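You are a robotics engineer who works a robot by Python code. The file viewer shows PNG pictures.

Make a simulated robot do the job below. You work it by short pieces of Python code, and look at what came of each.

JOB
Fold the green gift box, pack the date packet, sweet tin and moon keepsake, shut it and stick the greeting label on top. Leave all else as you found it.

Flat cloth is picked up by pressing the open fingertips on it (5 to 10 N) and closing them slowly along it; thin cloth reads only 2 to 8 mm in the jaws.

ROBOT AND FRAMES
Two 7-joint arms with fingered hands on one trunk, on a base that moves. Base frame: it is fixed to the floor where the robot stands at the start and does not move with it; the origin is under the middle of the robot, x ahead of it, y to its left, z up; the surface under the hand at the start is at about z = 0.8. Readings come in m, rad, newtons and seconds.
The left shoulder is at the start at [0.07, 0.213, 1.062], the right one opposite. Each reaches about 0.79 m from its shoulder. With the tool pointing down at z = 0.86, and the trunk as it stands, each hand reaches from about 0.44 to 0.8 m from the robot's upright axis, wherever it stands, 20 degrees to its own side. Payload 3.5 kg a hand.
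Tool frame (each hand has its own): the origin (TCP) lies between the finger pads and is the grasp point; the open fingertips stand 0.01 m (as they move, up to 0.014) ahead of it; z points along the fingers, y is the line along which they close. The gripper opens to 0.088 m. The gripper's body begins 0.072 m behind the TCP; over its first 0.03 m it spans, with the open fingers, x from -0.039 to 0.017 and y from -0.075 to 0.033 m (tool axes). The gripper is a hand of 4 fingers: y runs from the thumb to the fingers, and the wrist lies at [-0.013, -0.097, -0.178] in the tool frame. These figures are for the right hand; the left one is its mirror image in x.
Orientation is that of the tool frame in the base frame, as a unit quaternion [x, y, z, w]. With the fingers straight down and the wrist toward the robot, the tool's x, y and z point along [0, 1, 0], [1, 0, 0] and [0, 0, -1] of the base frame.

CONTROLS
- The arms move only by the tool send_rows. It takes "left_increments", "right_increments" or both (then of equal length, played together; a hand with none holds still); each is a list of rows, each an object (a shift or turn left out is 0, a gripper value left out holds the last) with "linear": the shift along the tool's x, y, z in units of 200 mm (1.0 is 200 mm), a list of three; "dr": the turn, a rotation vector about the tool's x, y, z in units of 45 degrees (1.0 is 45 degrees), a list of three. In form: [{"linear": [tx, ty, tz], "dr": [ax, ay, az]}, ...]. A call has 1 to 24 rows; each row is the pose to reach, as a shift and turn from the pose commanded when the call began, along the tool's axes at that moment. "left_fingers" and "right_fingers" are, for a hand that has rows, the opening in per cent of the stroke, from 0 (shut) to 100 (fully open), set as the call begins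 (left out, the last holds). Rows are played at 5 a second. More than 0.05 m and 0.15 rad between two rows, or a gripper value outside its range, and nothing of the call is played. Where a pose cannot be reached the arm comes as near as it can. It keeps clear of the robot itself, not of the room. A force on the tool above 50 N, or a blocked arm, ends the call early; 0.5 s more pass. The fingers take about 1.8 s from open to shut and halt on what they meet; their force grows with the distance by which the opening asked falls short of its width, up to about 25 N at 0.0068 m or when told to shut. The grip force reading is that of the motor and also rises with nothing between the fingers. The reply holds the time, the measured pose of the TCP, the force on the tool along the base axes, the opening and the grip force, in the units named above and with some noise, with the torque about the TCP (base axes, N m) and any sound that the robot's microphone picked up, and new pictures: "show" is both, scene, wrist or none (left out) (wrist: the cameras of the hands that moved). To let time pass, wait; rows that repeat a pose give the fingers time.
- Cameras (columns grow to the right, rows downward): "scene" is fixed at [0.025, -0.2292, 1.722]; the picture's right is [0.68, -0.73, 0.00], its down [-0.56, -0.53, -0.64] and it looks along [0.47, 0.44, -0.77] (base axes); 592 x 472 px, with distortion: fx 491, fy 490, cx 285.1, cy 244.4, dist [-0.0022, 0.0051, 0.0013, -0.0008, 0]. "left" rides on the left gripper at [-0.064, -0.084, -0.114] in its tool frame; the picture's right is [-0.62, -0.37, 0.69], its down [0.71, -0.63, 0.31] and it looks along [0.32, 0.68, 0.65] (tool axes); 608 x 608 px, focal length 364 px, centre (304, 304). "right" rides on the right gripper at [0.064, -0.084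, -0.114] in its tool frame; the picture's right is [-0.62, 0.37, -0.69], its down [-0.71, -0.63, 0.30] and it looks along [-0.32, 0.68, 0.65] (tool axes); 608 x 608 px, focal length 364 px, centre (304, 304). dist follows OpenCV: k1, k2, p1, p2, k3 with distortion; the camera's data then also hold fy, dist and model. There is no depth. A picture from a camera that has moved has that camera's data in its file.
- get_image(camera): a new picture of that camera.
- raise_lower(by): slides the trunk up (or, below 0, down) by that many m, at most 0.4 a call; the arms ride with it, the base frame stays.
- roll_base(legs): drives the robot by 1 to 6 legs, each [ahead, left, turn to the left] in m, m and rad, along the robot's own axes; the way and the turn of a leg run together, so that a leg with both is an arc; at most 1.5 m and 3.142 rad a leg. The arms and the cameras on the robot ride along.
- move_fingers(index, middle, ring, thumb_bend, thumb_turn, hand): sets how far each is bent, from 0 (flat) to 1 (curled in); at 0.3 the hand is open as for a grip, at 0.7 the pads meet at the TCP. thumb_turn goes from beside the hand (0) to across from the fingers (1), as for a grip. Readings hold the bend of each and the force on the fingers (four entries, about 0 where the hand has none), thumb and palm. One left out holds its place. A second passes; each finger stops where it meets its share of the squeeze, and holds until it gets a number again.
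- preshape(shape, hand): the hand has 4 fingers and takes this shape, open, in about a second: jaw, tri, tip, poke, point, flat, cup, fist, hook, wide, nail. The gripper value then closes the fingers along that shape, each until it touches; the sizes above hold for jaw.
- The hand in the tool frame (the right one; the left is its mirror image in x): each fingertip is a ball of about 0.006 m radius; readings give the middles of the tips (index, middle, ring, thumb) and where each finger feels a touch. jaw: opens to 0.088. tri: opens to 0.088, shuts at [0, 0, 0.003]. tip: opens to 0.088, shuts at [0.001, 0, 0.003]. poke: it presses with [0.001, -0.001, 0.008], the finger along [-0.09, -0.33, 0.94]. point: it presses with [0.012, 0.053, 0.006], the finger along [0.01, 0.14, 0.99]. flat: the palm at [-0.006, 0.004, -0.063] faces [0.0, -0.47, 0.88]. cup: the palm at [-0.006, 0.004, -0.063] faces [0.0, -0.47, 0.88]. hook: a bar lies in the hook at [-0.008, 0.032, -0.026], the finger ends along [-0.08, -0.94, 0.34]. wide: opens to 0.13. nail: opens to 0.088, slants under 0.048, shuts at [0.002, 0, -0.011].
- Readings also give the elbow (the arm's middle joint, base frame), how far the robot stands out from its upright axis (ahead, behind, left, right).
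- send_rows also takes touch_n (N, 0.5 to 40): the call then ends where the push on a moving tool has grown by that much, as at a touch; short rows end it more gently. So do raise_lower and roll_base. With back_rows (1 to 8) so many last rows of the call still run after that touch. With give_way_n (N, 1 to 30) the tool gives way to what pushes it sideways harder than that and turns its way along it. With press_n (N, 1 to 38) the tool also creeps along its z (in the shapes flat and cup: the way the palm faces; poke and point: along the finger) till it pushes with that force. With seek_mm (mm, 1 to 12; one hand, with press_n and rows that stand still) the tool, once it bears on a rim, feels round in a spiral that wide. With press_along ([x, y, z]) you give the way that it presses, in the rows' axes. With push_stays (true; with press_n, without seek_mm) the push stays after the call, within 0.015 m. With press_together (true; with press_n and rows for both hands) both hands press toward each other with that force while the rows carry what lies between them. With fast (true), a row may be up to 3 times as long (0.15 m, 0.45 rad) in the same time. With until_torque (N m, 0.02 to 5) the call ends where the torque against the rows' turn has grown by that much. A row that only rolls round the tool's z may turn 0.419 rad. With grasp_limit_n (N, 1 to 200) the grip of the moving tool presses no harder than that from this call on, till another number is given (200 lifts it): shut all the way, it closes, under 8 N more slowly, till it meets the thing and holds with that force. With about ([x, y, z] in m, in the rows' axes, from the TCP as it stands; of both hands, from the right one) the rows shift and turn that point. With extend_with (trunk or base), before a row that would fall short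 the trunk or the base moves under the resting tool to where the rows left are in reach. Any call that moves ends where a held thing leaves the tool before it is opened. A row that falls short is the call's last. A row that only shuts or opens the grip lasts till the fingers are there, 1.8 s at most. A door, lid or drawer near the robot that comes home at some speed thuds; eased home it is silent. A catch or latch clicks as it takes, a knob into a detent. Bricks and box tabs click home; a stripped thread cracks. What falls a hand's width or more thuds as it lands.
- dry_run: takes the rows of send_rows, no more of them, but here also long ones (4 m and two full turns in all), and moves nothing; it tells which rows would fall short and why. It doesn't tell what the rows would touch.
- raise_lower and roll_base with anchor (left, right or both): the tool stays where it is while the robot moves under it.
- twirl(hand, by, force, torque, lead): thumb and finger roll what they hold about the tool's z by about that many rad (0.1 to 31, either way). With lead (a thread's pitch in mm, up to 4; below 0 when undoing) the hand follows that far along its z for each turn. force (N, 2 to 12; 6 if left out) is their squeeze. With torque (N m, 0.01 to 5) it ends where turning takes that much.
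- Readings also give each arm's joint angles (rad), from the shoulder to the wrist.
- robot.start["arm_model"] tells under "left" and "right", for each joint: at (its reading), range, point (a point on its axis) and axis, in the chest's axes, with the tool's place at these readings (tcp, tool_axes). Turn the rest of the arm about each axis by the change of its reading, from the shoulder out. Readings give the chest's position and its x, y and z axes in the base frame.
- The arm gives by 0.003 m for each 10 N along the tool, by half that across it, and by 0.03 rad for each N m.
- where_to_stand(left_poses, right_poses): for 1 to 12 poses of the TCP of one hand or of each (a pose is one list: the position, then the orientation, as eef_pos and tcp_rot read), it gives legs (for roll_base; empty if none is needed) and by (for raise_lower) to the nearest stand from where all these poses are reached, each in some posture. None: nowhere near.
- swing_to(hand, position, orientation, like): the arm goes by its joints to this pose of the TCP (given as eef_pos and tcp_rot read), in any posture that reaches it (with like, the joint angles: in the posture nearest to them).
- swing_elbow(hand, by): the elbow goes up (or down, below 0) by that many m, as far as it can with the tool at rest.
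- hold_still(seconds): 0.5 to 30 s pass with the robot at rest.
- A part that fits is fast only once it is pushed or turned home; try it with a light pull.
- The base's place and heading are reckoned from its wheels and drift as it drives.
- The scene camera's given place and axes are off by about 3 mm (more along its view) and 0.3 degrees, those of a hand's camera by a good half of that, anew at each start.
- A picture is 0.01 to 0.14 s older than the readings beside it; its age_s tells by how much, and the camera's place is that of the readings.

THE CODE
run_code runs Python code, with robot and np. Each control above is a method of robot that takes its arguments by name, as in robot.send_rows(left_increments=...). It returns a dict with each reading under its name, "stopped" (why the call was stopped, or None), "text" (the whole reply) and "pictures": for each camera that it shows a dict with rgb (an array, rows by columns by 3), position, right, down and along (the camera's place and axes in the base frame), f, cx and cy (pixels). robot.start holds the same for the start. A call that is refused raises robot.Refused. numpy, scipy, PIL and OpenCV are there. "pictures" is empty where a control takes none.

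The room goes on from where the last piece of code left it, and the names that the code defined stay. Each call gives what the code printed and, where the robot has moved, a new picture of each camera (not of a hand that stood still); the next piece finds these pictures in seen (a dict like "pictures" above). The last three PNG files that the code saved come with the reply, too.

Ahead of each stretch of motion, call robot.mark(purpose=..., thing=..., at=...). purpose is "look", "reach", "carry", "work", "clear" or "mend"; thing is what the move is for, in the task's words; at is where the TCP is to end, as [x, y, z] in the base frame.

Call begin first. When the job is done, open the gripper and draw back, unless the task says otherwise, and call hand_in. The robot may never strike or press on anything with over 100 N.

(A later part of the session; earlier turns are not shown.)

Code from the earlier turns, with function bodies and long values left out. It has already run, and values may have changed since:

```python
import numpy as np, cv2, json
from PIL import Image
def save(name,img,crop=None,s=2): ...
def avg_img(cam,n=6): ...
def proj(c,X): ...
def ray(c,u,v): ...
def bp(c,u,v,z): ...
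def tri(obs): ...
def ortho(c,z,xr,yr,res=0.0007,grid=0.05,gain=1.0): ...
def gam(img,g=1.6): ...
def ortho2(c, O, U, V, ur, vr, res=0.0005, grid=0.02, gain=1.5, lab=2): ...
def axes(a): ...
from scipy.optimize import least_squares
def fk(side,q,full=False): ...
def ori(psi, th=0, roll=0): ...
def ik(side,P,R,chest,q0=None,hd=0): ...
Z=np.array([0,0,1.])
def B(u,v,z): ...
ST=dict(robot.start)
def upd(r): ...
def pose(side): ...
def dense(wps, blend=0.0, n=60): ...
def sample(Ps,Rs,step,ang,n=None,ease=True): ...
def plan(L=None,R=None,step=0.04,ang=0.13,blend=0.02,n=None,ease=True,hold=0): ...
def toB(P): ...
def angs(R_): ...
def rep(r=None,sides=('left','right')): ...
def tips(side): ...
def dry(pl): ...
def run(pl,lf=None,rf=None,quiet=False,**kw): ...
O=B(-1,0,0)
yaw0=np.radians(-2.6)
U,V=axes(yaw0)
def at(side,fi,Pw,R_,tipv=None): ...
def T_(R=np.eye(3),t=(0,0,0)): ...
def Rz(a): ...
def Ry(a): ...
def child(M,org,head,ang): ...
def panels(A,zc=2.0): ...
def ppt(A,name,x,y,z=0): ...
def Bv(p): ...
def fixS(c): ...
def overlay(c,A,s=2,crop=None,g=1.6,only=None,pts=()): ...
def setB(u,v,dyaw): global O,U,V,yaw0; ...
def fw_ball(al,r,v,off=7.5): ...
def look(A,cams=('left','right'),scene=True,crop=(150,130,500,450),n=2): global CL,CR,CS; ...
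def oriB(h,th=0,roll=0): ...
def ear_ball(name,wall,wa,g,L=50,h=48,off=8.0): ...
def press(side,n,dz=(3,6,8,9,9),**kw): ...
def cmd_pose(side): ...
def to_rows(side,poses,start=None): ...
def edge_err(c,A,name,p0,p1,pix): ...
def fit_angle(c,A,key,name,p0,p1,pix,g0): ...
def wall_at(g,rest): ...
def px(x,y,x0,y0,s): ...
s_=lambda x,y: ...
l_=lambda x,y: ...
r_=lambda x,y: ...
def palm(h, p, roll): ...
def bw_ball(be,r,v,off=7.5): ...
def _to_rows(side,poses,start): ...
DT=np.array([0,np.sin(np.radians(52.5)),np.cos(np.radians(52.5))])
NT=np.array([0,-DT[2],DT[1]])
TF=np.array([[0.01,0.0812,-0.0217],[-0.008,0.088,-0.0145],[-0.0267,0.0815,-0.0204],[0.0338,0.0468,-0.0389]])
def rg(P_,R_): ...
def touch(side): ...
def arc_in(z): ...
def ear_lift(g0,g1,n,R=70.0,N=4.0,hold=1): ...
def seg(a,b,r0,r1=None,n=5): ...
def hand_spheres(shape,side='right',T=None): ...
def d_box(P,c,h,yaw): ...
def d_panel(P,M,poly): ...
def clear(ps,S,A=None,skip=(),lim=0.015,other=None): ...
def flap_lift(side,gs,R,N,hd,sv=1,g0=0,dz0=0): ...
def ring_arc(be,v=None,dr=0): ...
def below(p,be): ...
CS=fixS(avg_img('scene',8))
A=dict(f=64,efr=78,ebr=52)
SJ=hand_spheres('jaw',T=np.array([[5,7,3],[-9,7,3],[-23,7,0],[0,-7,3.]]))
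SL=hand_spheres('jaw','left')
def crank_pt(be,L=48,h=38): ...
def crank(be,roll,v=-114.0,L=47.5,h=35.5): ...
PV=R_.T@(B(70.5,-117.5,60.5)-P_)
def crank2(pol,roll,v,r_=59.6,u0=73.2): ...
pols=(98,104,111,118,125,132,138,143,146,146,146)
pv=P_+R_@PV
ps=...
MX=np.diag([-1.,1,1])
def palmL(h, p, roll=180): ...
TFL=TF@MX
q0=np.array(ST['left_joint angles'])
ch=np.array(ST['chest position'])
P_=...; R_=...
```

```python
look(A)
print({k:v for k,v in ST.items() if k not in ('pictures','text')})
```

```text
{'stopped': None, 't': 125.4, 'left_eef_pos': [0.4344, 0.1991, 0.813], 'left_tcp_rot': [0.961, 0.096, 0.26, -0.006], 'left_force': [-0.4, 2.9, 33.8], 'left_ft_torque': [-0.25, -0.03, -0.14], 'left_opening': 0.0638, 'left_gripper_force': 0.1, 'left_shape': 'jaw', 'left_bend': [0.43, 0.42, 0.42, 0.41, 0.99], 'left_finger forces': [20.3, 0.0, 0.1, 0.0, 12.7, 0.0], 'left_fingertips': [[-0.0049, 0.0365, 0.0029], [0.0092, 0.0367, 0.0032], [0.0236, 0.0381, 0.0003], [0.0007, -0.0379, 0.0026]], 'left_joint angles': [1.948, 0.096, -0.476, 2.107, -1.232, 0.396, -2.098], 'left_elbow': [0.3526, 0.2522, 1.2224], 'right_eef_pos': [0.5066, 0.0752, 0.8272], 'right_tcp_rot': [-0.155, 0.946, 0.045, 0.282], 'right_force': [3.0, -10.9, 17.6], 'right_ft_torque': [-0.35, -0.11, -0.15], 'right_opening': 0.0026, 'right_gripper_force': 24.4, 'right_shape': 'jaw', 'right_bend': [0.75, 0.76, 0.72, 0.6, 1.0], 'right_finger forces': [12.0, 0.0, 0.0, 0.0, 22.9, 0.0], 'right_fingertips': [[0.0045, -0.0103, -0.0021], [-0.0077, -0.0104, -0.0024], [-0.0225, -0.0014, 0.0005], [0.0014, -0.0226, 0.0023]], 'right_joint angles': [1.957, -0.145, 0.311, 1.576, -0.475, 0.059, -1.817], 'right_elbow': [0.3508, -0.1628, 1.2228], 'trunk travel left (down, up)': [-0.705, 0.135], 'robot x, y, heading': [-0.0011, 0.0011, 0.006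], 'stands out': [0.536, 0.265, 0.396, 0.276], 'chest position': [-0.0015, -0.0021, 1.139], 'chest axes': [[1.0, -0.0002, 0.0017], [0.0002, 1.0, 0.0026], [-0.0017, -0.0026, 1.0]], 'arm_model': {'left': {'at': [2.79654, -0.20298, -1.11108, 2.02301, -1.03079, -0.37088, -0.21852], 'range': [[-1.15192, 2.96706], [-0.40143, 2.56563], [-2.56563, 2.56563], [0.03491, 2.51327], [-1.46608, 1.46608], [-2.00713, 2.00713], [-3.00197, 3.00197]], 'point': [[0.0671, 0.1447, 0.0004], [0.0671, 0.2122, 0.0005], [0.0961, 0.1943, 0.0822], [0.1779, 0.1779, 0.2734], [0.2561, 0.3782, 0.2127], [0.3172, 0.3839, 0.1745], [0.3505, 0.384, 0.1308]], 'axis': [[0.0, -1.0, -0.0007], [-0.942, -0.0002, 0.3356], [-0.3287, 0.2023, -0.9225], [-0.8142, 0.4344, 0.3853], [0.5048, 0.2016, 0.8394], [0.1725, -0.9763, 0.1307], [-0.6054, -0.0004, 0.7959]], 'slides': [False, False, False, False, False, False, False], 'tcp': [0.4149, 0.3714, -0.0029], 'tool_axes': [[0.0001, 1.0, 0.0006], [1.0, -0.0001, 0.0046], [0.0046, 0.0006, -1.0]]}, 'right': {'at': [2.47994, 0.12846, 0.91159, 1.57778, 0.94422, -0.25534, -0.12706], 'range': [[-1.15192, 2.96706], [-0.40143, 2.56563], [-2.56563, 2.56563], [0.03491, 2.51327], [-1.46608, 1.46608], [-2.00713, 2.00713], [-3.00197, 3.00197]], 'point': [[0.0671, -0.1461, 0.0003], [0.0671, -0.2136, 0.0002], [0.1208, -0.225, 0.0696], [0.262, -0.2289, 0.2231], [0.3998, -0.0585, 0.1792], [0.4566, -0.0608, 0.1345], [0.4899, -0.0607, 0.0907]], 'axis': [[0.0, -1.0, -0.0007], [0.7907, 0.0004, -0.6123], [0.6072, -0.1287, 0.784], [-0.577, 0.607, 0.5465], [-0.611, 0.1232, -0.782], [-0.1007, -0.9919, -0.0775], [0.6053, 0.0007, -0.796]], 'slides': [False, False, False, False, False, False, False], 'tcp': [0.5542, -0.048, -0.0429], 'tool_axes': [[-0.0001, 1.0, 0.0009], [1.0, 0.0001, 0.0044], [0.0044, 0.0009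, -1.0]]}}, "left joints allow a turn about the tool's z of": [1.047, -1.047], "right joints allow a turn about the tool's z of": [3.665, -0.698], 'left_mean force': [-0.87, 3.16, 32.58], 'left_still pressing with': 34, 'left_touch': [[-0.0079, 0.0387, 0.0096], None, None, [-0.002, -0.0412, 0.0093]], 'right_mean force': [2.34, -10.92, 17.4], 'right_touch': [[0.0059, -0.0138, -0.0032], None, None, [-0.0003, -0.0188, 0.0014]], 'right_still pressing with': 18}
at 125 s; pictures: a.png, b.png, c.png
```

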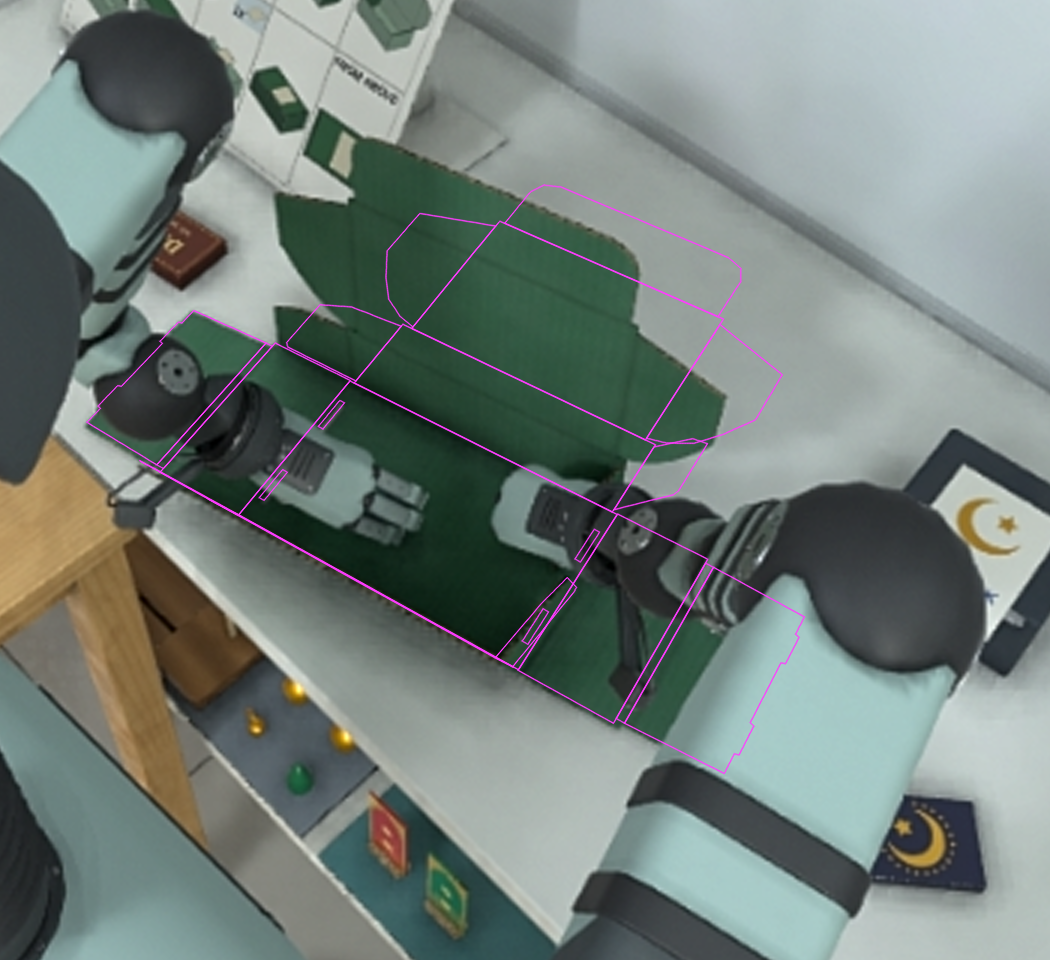

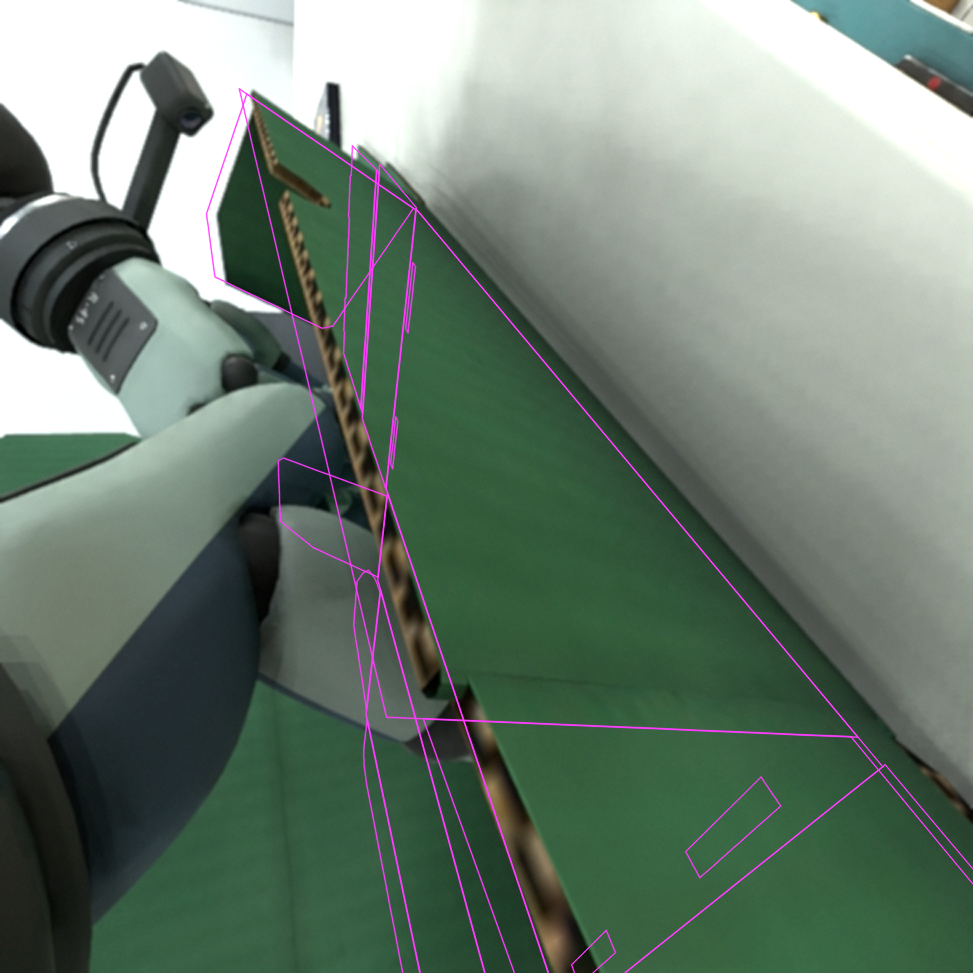

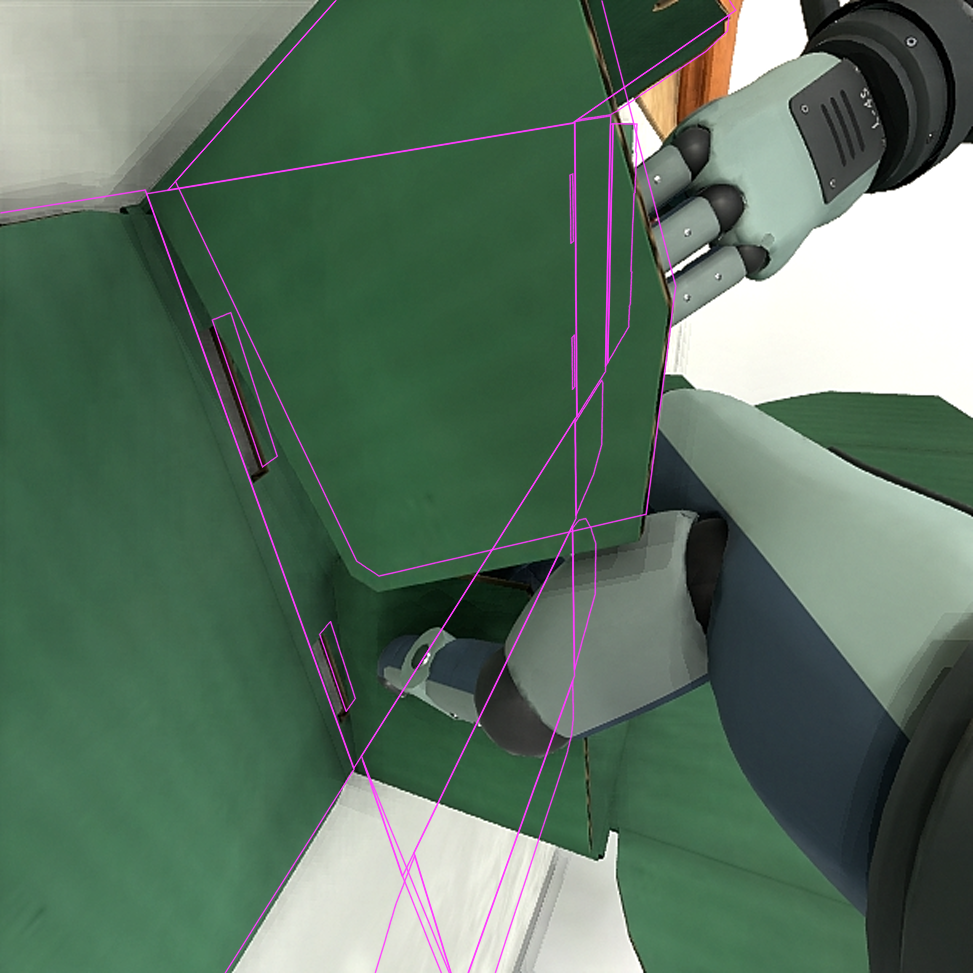

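```python
A={'f':63,'efr':78,'b':92,'ebr':100}
print(TF*1000,TFL*1000,DT,NT)
for t in TF: print('along/normal rel palm',np.round([(t[0]+0.009)*1000,(t-np.array([-.006,.004,-.063]))@DT*1000,(t-np.array([-.006,.004,-.063]))@NT*1000],1))
ch=np.array(ST['chest position']); q0=np.array(ST['left_joint angles'])
for h in (-90,-75,-60,-45):
  for p in (0,10,20,30):
    R_=palmL(h,p); mid=TFL[1]-DT*0.040
    P_=B(0,95,70)-R_@mid
    q,e,er,pts=ik('left',P_,R_,ch,q0)
    print(h,p,np.round(q,2),round(e*1000,1),round(er,3),'elbow',np.round(pts[3],2),'wrist',np.round(pts[5],2))
```

```text
[[ 10.   81.2 -21.7]
 [ -8.   88.  -14.5]
 [-26.7  81.5 -20.4]
 [ 33.8  46.8 -38.9]] [[-10.   81.2 -21.7]
 [  8.   88.  -14.5]
 [ 26.7  81.5 -20.4]
 [-33.8  46.8 -38.9]] [0.     0.7934 0.6088] [ 0.     -0.6088  0.7934]
along/normal rel palm [ 19.   86.4 -14.2]
along/normal rel palm [  1.   96.2 -12.7]
along/normal rel palm [-17.7  87.4 -13.4]
along/normal rel palm [42.8 48.6 -6.9]
-90 0 [ 1.36  0.85  0.33  1.   -1.44 -0.81 -1.24] 0.0 0.0 elbow [0.26 0.43 1.07] wrist [0.41 0.46 0.89]
-90 10 [ 1.64  0.71 -0.16  1.18 -1.44 -0.58 -1.32] 0.0 0.0 elbow [0.29 0.4  1.13] wrist [0.42 0.45 0.92]
-90 20 [ 1.78  0.52 -0.46  1.33 -1.43 -0.43 -1.36] 0.0 0.0 elbow [0.32 0.37 1.17] wrist [0.42 0.44 0.96]
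-90 30 [ 1.9   0.38 -0.58  1.49 -1.31 -0.39 -1.41] 0.0 0.0 elbow [0.33 0.34 1.21] wrist [0.42 0.42 0.99]
-75 0 [ 1.57  0.8  -0.08  1.36 -1.44 -0.37 -1.44] 0.0 0.0 elbow [0.27 0.42 1.11] wrist [0.36 0.44 0.89]
-75 10 [ 1.74  0.63 -0.38  1.5  -1.44 -0.24 -1.45] 0.0 0.0 elbow [0.3  0.39 1.15] wrist [0.37 0.43 0.92]
-75 20 [ 1.86  0.48 -0.56  1.62 -1.38 -0.17 -1.44] 0.0 0.0 elbow [0.32 0.36 1.19] wrist [0.37 0.42 0.96]
-75 30 [ 1.97  0.35 -0.64  1.74 -1.26 -0.16 -1.41] 0.0 0.0 elbow [0.32 0.33 1.22] wrist [0.38 0.41 0.99]
-60 0 [ 1.64  0.78 -0.19  1.65 -1.44 -0.07 -1.61] 0.0 0.0 elbow [0.27 0.42 1.13] wrist [0.32 0.41 0.89]
-60 10 [ 1.79  0.6  -0.44  1.77 -1.44  0.04 -1.56] 0.0 0.0 elbow [0.3  0.39 1.16] wrist [0.32 0.41 0.92]
-60 20 [ 1.91  0.46 -0.57  1.87 -1.35  0.07 -1.49] 0.0 0.0 elbow [0.32 0.36 1.2 ] wrist [0.33 0.4  0.96]
-60 30 [ 2.01  0.32 -0.64  1.96 -1.21  0.07 -1.39] 0.0 0.0 elbow [0.32 0.32 1.24] wrist [0.34 0.38 0.99]
-45 0 [ 1.63  0.82 -0.14  1.87 -1.44  0.19 -1.79] 0.0 0.0 elbow [0.27 0.43 1.12] wrist [0.28 0.37 0.89]
-45 10 [ 1.79  0.62 -0.4   1.99 -1.44  0.3  -1.68] 0.0 0.0 elbow [0.3  0.39 1.17] wrist [0.29 0.37 0.92]
-45 20 [ 1.92  0.45 -0.54  2.08 -1.34  0.35 -1.52] 0.0 0.0 elbow [0.32 0.35 1.21] wrist [0.3  0.36 0.96]
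-45 30 [ 2.03  0.29 -0.62  2.14 -1.18  0.33 -1.32] 0.0 0.0 elbow [0.32 0.31 1.24] wrist [0.31 0.35 0.99]
at 125 s; pictures: none, as the robot has not moved
```

```python
SFL=hand_spheres('flat','left'); SJL=hand_spheres('jaw','left'); SJR=hand_spheres('jaw','right')
def push_pose(A_,name,R_,L,h,S,T,side_sign,parts=('fingers',),soft=6.0):
    # hand pose whose leading fingertip touches the outer face of a panel at (L,h)
    M=panels(A_)[name][0]; nrm=np.c_[U,V,Z]@M[:3,2]
    Wt=T[:3]@R_.T; zz=Wt@nrm*1000; w=np.exp((zz-zz.max())/soft); w/=w.sum()
    P0=Bv(ppt(A_,name,L,side_sign*h,0))-(w@Wt)
    c=np.vstack([S[k][0] for k in parts]); r=np.concatenate([S[k][1] for k in parts]); poly=panels(A_)[name][1]
    for s in np.arange(0.05,-0.01,-0.00025):
        if (d_panel(c@R_.T+P0-nrm*s,M,poly)-r).min()<=0: break
    return (P0-nrm*s,R_)
gs=[0,15,30,45,60,75,90,105,120,135,150,162]
def back_path():
    out=[];As=[]
    for g in gs:
        A_={**A,'ebl':g}; R_=palmL(np.interp(g,[0,90,162],[-85,-80,-62]),np.interp(g,[0,90,162],[33,40,45]))
        out.append(push_pose(A_,'ebl',R_,np.interp(g,[0,162],[52,50]),42,SFL,TFL,-1)); As.append(A_)
    return out,As
def front_path():
    out=[];As=[]
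    for g in gs:
        A_={**A,'ebl':84,'efl':g,'f':63+3*np.cos(np.radians(g))*min(1,g/30)}; R_=palmL(np.interp(g,[0,90,162],[-70,-80,-88]),np.interp(g,[0,90,162],[42,45,50]))
        out.append(push_pose(A_,'efl',R_,np.interp(g,[0,162],[52,50]),44,SFL,TFL,1)); As.append(A_)
    return out,As
bp_,bA=back_path(); fp_,fA=front_path()
oth=(SJR,pose('right'))
for nm,ps,As in (('back',bp_,bA),('front',fp_,fA)):
    print(nm,clear(ps,SFL,As,other=oth))
    q=q0
    for g,(P_,R_) in zip(gs,ps):
        q,e,er,pts=ik('left',P_,R_,ch,q); print(g,[np.round(toB(P_+R_@t)).tolist() for t in TFL[[0,2,3]]],np.round(q,2),round(e*1000,1))
```

```text
back {'fingers/ebl': (0, 11), 'fingers/b': (14, 11)}
0 [[81.0, 167.0, 45.0], [118.0, 170.0, 43.0], [55.0, 200.0, 59.0]] [ 1.7   0.87  0.24  0.87 -0.63 -1.09 -1.55] 0.0
15 [[66.0, 167.0, 44.0], [103.0, 170.0, 43.0], [39.0, 200.0, 59.0]] [ 1.83  0.86  0.08  1.03 -0.64 -0.98 -1.57] 0.0
30 [[53.0, 164.0, 44.0], [89.0, 168.0, 43.0], [25.0, 196.0, 60.0]] [ 1.94  0.84 -0.06  1.17 -0.63 -0.89 -1.6 ] 0.0
45 [[40.0, 158.0, 44.0], [76.0, 162.0, 43.0], [12.0, 189.0, 61.0]] [ 2.03  0.81 -0.15  1.3  -0.61 -0.81 -1.62] 0.0
60 [[27.0, 149.0, 45.0], [64.0, 154.0, 43.0], [-1.0, 179.0, 62.0]] [ 2.1   0.77 -0.23  1.42 -0.59 -0.73 -1.65] 0.0
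75 [[16.0, 137.0, 46.0], [52.0, 143.0, 44.0], [-13.0, 167.0, 64.0]] [ 2.17  0.73 -0.28  1.54 -0.56 -0.65 -1.66] 0.0
90 [[7.0, 125.0, 47.0], [44.0, 131.0, 45.0], [-22.0, 154.0, 65.0]] [ 2.21  0.69 -0.31  1.63 -0.54 -0.58 -1.66] 0.0
105 [[2.0, 110.0, 47.0], [38.0, 118.0, 46.0], [-29.0, 137.0, 66.0]] [ 2.26  0.65 -0.32  1.75 -0.5  -0.47 -1.63] 0.0
120 [[2.0, 93.0, 47.0], [37.0, 104.0, 45.0], [-31.0, 117.0, 67.0]] [ 2.29  0.61 -0.31  1.83 -0.46 -0.37 -1.58] 0.0
135 [[5.0, 77.0, 46.0], [39.0, 90.0, 45.0], [-29.0, 99.0, 67.0]] [ 2.3   0.58 -0.28  1.9  -0.42 -0.28 -1.51] 0.0
150 [[11.0, 64.0, 46.0], [44.0, 79.0, 44.0], [-24.0, 83.0, 67.0]] [ 2.3   0.54 -0.25  1.94 -0.38 -0.21 -1.43] 0.0
162 [[19.0, 55.0, 46.0], [52.0, 72.0, 44.0], [-17.0, 72.0, 67.0]] [ 2.3   0.52 -0.22  1.95 -0.35 -0.17 -1.36] 0.0
front {'fingers/efl': (-1, 0), 'thumb/f': (8, 11), 'thumb/efl': (7, 11)}
0 [[-136.0, 155.0, 39.0], [-102.0, 167.0, 37.0], [-170.0, 178.0, 58.0]] [ 1.99  0.4  -1.    2.16 -1.29 -0.14 -1.86] 0.0
15 [[-122.0, 157.0, 46.0], [-87.0, 168.0, 44.0], [-155.0, 180.0, 66.0]] [ 2.02  0.37 -1.    2.11 -1.29 -0.18 -1.8 ] 0.0
30 [[-108.0, 156.0, 52.0], [-73.0, 166.0, 50.0], [-140.0, 180.0, 72.0]] [ 2.03  0.34 -1.    2.06 -1.28 -0.2  -1.74] 0.0
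45 [[-95.0, 152.0, 58.0], [-60.0, 161.0, 56.0], [-127.0, 177.0, 78.0]] [ 2.05  0.3  -0.98  2.02 -1.27 -0.23 -1.68] 0.0
60 [[-82.0, 144.0, 63.0], [-46.0, 152.0, 62.0], [-112.0, 170.0, 84.0]] [ 2.06  0.26 -0.96  1.98 -1.27 -0.25 -1.63] 0.0
75 [[-71.0, 136.0, 67.0], [-35.0, 143.0, 65.0], [-101.0, 163.0, 88.0]] [ 2.07  0.23 -0.94  1.94 -1.26 -0.26 -1.58] 0.0
90 [[-64.0, 124.0, 69.0], [-27.0, 131.0, 67.0], [-92.0, 152.0, 90.0]] [ 2.07  0.19 -0.92  1.93 -1.25 -0.26 -1.55] 0.0
105 [[-60.0, 110.0, 69.0], [-24.0, 115.0, 67.0], [-88.0, 138.0, 91.0]] [ 2.08  0.14 -0.9   1.93 -1.24 -0.26 -1.53] 0.0
120 [[-61.0, 98.0, 67.0], [-24.0, 102.0, 65.0], [-88.0, 126.0, 89.0]] [ 2.08  0.09 -0.88  1.94 -1.22 -0.25 -1.52] 0.0
135 [[-65.0, 86.0, 63.0], [-28.0, 89.0, 62.0], [-91.0, 115.0, 86.0]] [ 2.07  0.04 -0.86  1.96 -1.21 -0.23 -1.52] 0.0
150 [[-72.0, 76.0, 58.0], [-35.0, 79.0, 57.0], [-97.0, 105.0, 82.0]] [ 2.07 -0.01 -0.85  1.99 -1.19 -0.21 -1.54] 0.0
162 [[-79.0, 70.0, 54.0], [-42.0, 72.0, 52.0], [-104.0, 99.0, 78.0]] [ 2.06 -0.04 -0.84  2.02 -1.18 -0.2  -1.56] 0.0
at 125 s; pictures: none, as the robot has not moved
```

```python
Rb0=bp_[0][1]
pre=(B(90,214,78)-Rb0@TFL[0],Rb0)
w=[(B(-34,62,70),oriB(-88,2.5,-18)),(B(-25,130,112),oriB(-87,3,-6)),(B(20,240,100),Rb0),pre]
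pl=plan(L=w,step=0.04,blend=0.03)
SJL0=hand_spheres('jaw','left')
print(len(pl['left']),clear(pl['left'],SJL0,A,skip=('base',),other=oth),clear([pre],SFL,A),np.round(toB(pre[0])))
print(dry(pl))
```

```text
11 {} {} [ 93. 294.  50.]
every row is in reach
left fingertips at the last pose, as now bent (base frame): [[0.505, 0.433, 0.847], [0.519, 0.436, 0.847], [0.532, 0.439, 0.849], [0.491, 0.504, 0.842]]
at 125 s; pictures: scene
```

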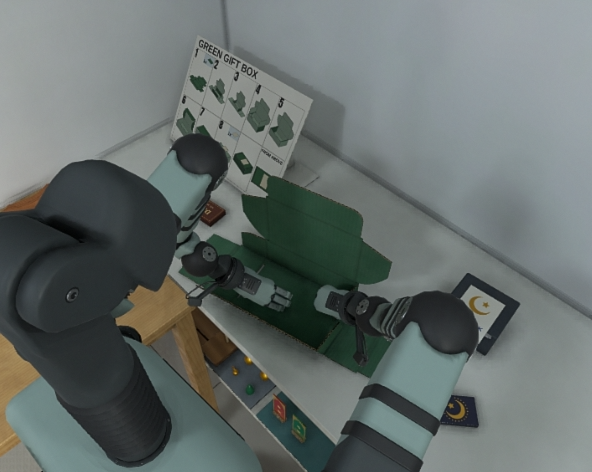

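```python
robot.mark(purpose='reach',thing='green gift box, left back ear',at=[round(float(x),3) for x in pre[0]])
r=run(pl)
r=upd(robot.preshape(shape='flat',hand='left')); rep(r)
print(np.round([toB(t) for t in tips('left')]))
look(A)
```

```text
t=128.7 stopped: None
   | left joints allow a turn about the tool's z of: [0.349, -4.189]
  left B [ 91.5 297.   47.7] ang [-73.9   3.4  -0.8] F [0.6, -0.1, 0.0] open 0.0623 ff [0.0, 0.0, 0.0, 0.0, 0.1, 0.1] q [ 1.58  0.92  0.4   0.59 -0.78 -1.32 -1.39]
t=129.6 stopped: None
  left B [ 91.5 297.1  47.5] ang [-73.8   3.4  -0.8] F [0.3, -1.1, 0.2] open 0.0805 ff [0.1, 0.0, 0.0, 0.1, 0.0, 0.0] q [ 1.58  0.92  0.4   0.59 -0.78 -1.32 -1.39]
  right B [ 25.9 -84.2  25.8] ang [108.7   0.1 -33.1] F [0.5, -5.9, 18.5] open 0.0001 ff [14.4, 1.4, 0.0, 0.0, 21.6, 0.0] q [ 1.94 -0.15  0.31  1.58 -0.48  0.07 -1.82]
[[ 88. 222.  68.]
 [109. 213.  66.]
 [126. 223.  67.]
 [ 57. 251.  89.]]
at 130 s; pictures: scene, right, left, a.png, b.png, c.png
```

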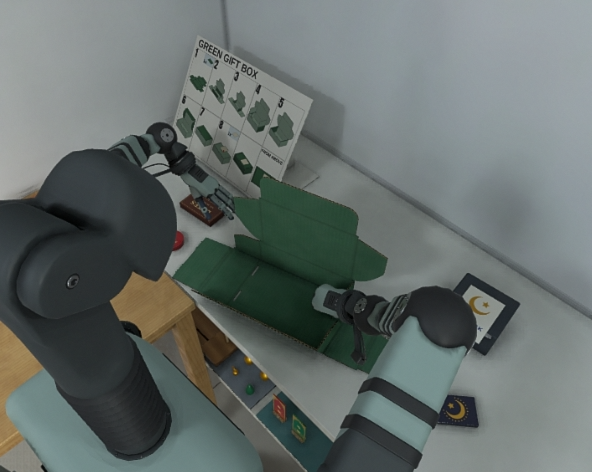

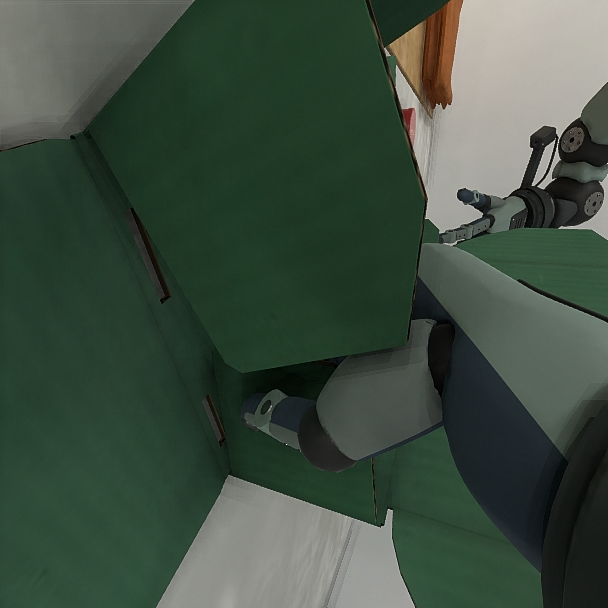

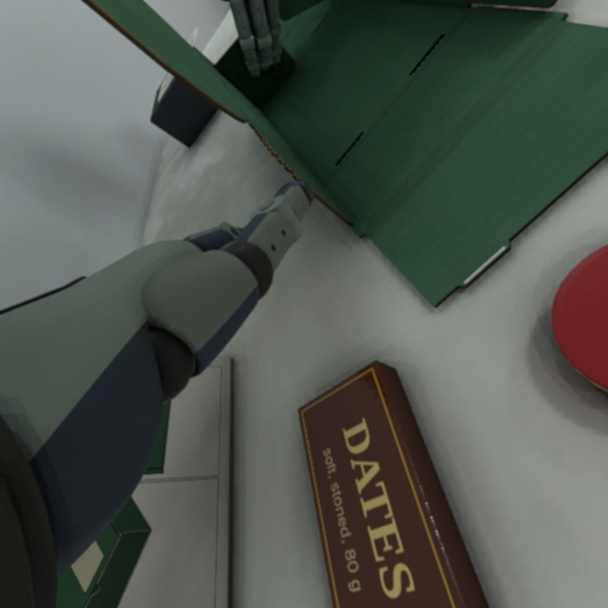

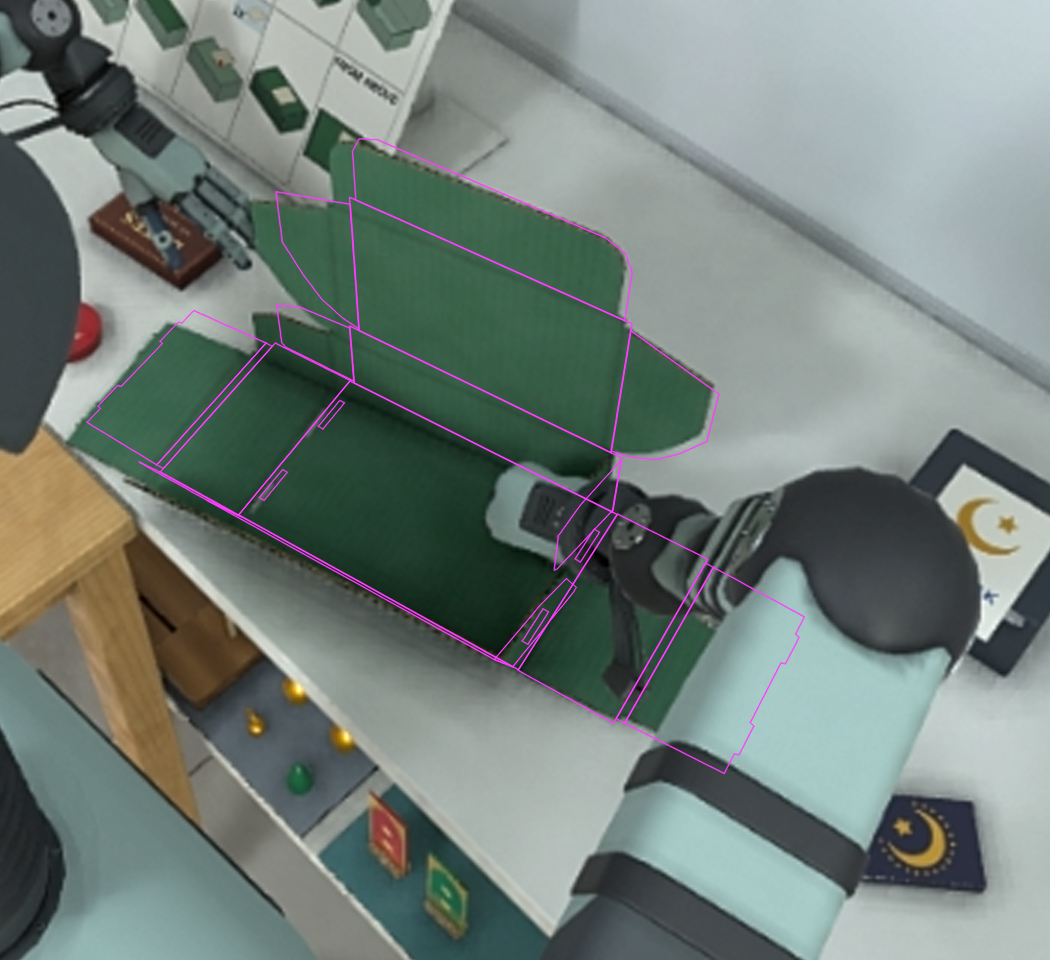

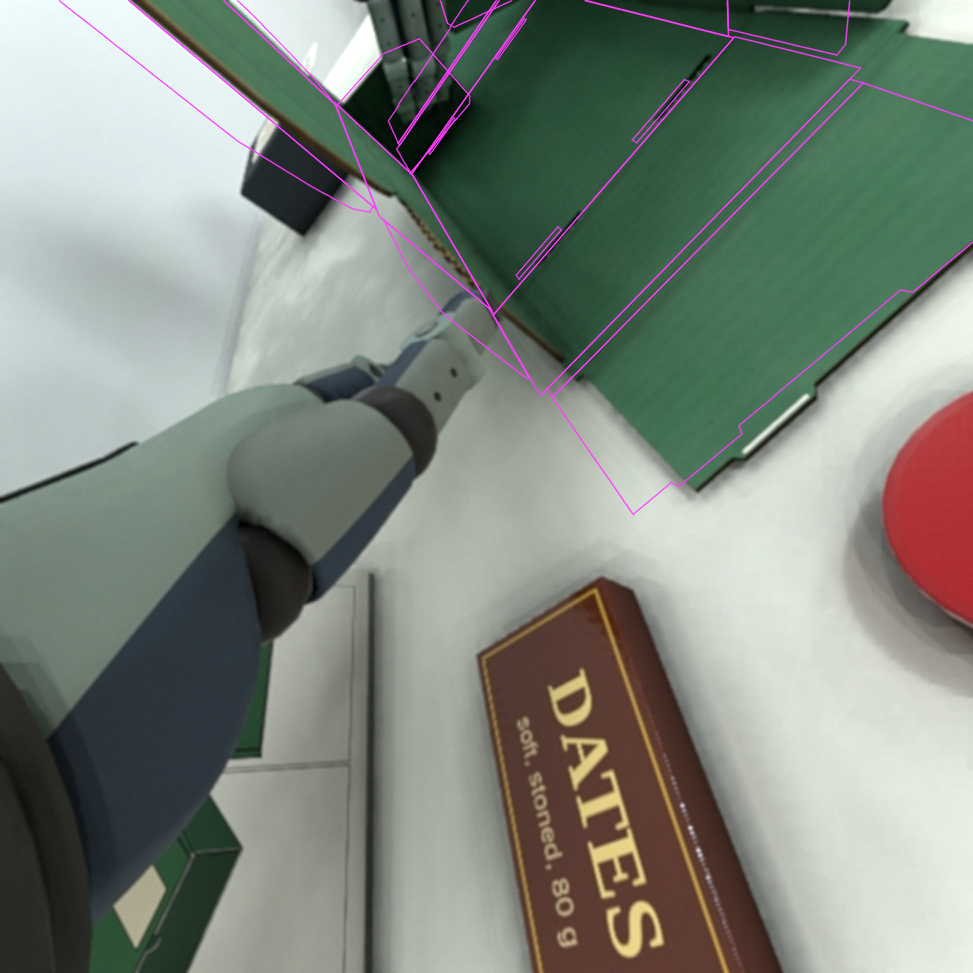

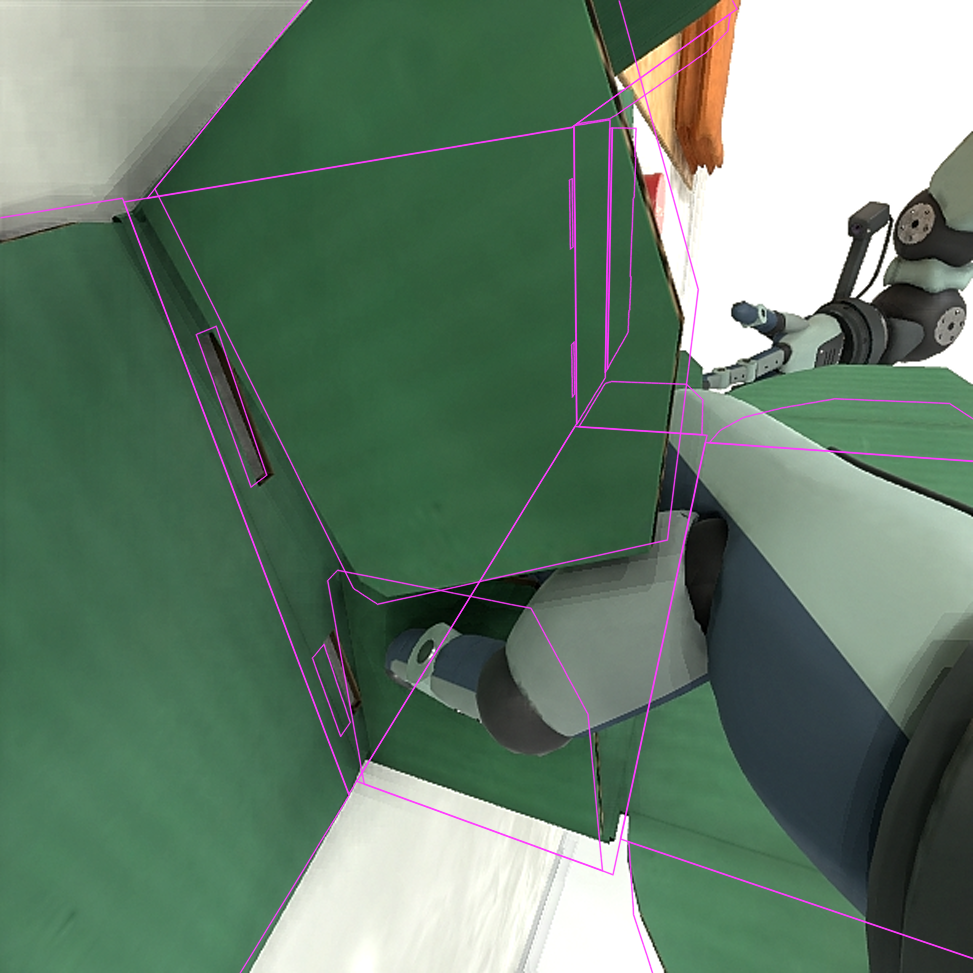

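```python
CL=avg_img('left',8); CR=avg_img('right',4)
save('a.png',gam(CL['rgb'],1.5),(410,210,540,330),8)
def fit_frame(obs,apply=False,extra=None,A_=None):
    # obs: (camera, pixel, model point in box mm)
    def res(x):
        c_,s_=np.cos(x[2]),np.sin(x[2]); out=[]
        for cam,pix,p in obs:
            p=np.array(p,float); q=np.array([c_*p[0]-s_*p[1]+x[0],s_*p[0]+c_*p[1]+x[1],p[2]]); W=B(*q)
            dist=(W-cam['position'])@cam['along']
            out+=list((proj(cam,W)-np.array(pix))*dist/cam['f']*1000)
        return out
    s=least_squares(res,[0,0,0.],loss='soft_l1'); print('du,dv,dyaw',np.round([s.x[0],s.x[1],np.degrees(s.x[2])],2),'res mm',np.round(np.reshape(s.fun,(-1,2)),1).tolist())
    if apply: setB(s.x[0],s.x[1],np.degrees(s.x[2]))
    return s.x
k=lambda x,y:((x+0.5)/1.6-0.5,(y+0.5)/1.6-0.5)
obs=[(CL,k(697,488),(68,268.8,3)),(CL,k(906,21),(-75,191.5,3)),(CL,k(583,377),(75,191.5,3)),(CL,k(710,57),(-54,112,3)),(CL,k(580,212),(24,112,3)),(CR,k(118,219),(-75,-119,3)),(CR,k(365,761),(75,-119,3))]
x=fit_frame(obs,True)
A={'f':63,'efr':78,'b':92,'ebr':100}
Image.fromarray(overlay(CL,A,1.6)).save('b.png'); Image.fromarray(overlay(CS,A,3,(150,130,500,450),1.4)).save('c.png')
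print(O,np.degrees(yaw0)); rep()
```

```text
du,dv,dyaw [-5.04  4.49  3.45] res mm [[0.1, 0.1], [0.1, -0.6], [-2.9, 0.4], [-0.4, -0.8], [0.5, -0.2], [1.2, -0.5], [0.6, 2.9]]
O [0.4611 0.1629 0.8   ] yaw 14.345341676926799
[0.4611 0.1629 0.8   ] 14.345341676926799
  left B [113.9 286.2  47.5] ang [-73.8   3.4  -0.8] F [0.3, -1.1, 0.2] open 0.0805 ff [0.1, 0.0, 0.0, 0.1, 0.0, 0.0] q [ 1.58  0.92  0.4   0.59 -0.78 -1.32 -1.39]
  right B [ 25.5 -90.4  25.8] ang [108.7   0.1 -33.1] F [0.5, -5.9, 18.5] open 0.0001 ff [14.4, 1.4, 0.0, 0.0, 21.6, 0.0] q [ 1.94 -0.15  0.31  1.58 -0.48  0.07 -1.82]
at 130 s; pictures: a.png, b.png, c.png
```

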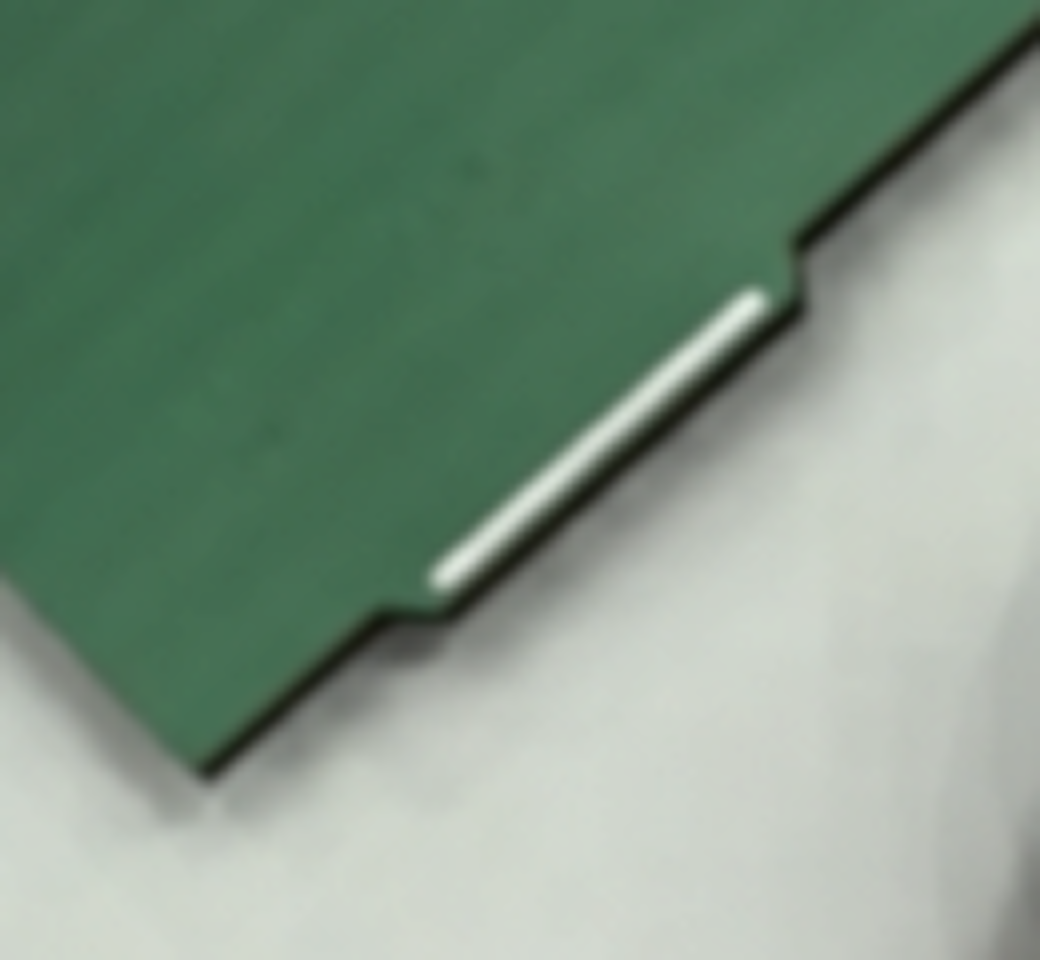

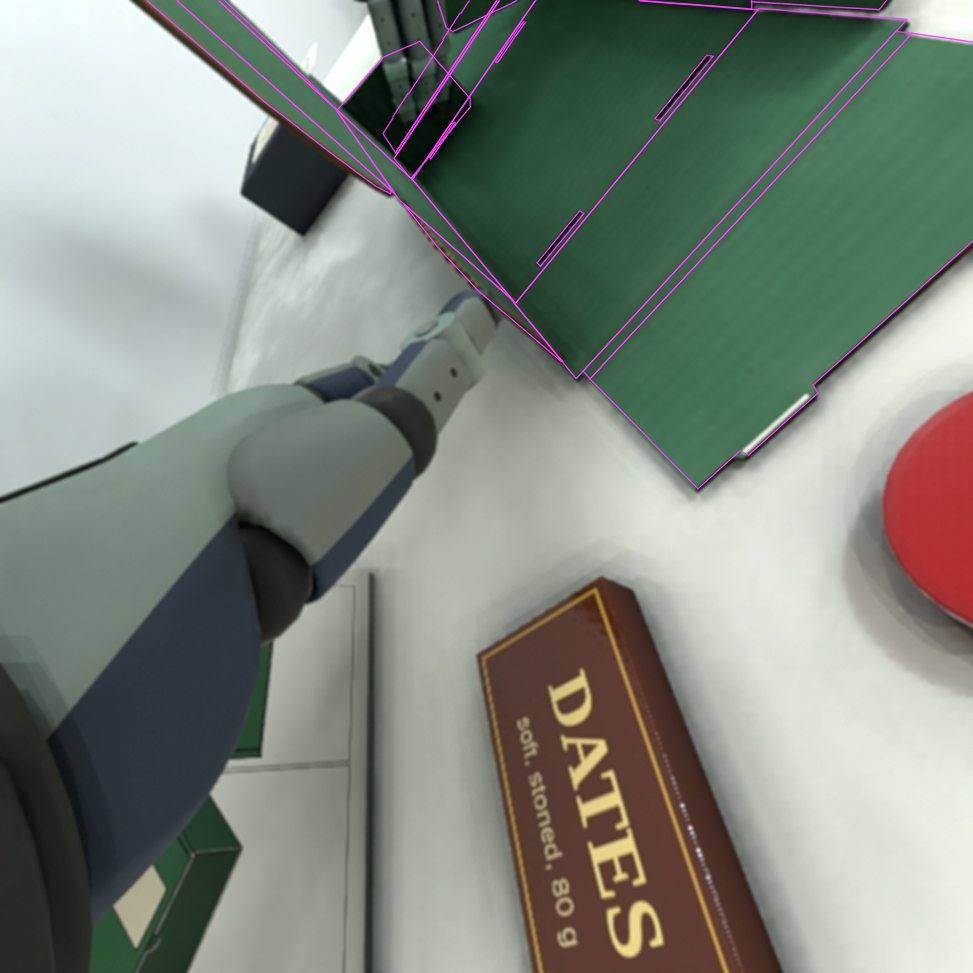

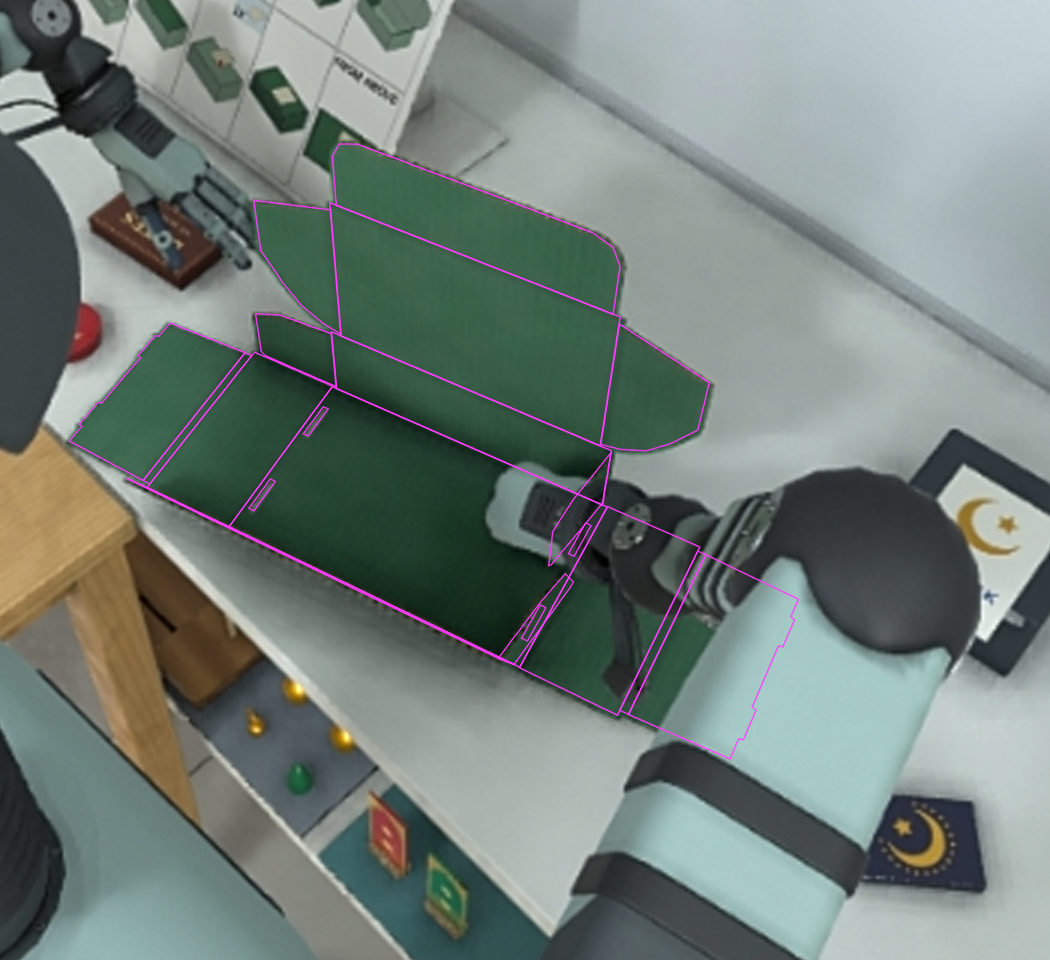

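```python
bp_,bA=back_path(); fp_,fA=front_path()
SJR=hand_spheres('jaw','right'); oth=(SJR,pose('right'))
st=(bp_[0][0]+U*0.006,bp_[0][1])
w=[(st[0]+V*0.02+Z*0.014+U*0.004,st[1]),st]+bp_[1:]
pl=plan(L=w,step=0.014,blend=0.004,hold=3)
print(len(pl['left']),clear(pl['left'][:6],SFL,A,other=oth),clear(bp_,SFL,bA,other=oth)); print(dry(plan(L=w,step=0.02,blend=0.004)))
robot.mark(purpose='work',thing='green gift box, left back ear',at=[round(float(x),3) for x in bp_[-1][0]])
r=run(pl); print(np.round([toB(t) for t in tips('left')]),touch('left')); rep(None,('right',))
A={**A,'ebl':162}; look(A,cams=('left',))
```

```text
21 {'fingers/ebl': (-1, 4)} {'fingers/ebl': (0, 11), 'fingers/b': (14, 11)}
every row is in reach
left fingertips at the last pose, as now bent (base frame): [[0.461, 0.226, 0.841], [0.482, 0.231, 0.837], [0.49, 0.249, 0.84], [0.421, 0.227, 0.867]]
t=134.9 stopped: None
   | left joints allow a turn about the tool's z of: [2.618, -1.222]
  left B [-12.3 135.2  34.5] ang [-48.1  -7.3   0.2] F [-1.2, -0.6, 0.4] open 0.0 ff [0.1, 0.0, 1.0, 0.0, 0.0, 0.0] q [ 2.2   0.22 -0.52  2.02 -0.79 -0.01 -1.22]
[[ 19.  57.  45.]
 [ 37.  59.  40.]
 [ 50.  71.  45.]
 [-19.  74.  69.]] [None, None, [57.0, 69.3, 44.3], None]
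  right B [ 27.3 -92.5  26.6] ang [108.7  -0.2 -33.3] F [4.3, -5.7, 17.8] open 0.0007 ff [19.7, 0.1, 0.0, 0.0, 23.0, 0.0] q [ 1.94 -0.15  0.31  1.57 -0.48  0.08 -1.82]
at 135 s; pictures: scene, left, a.png, b.png
```

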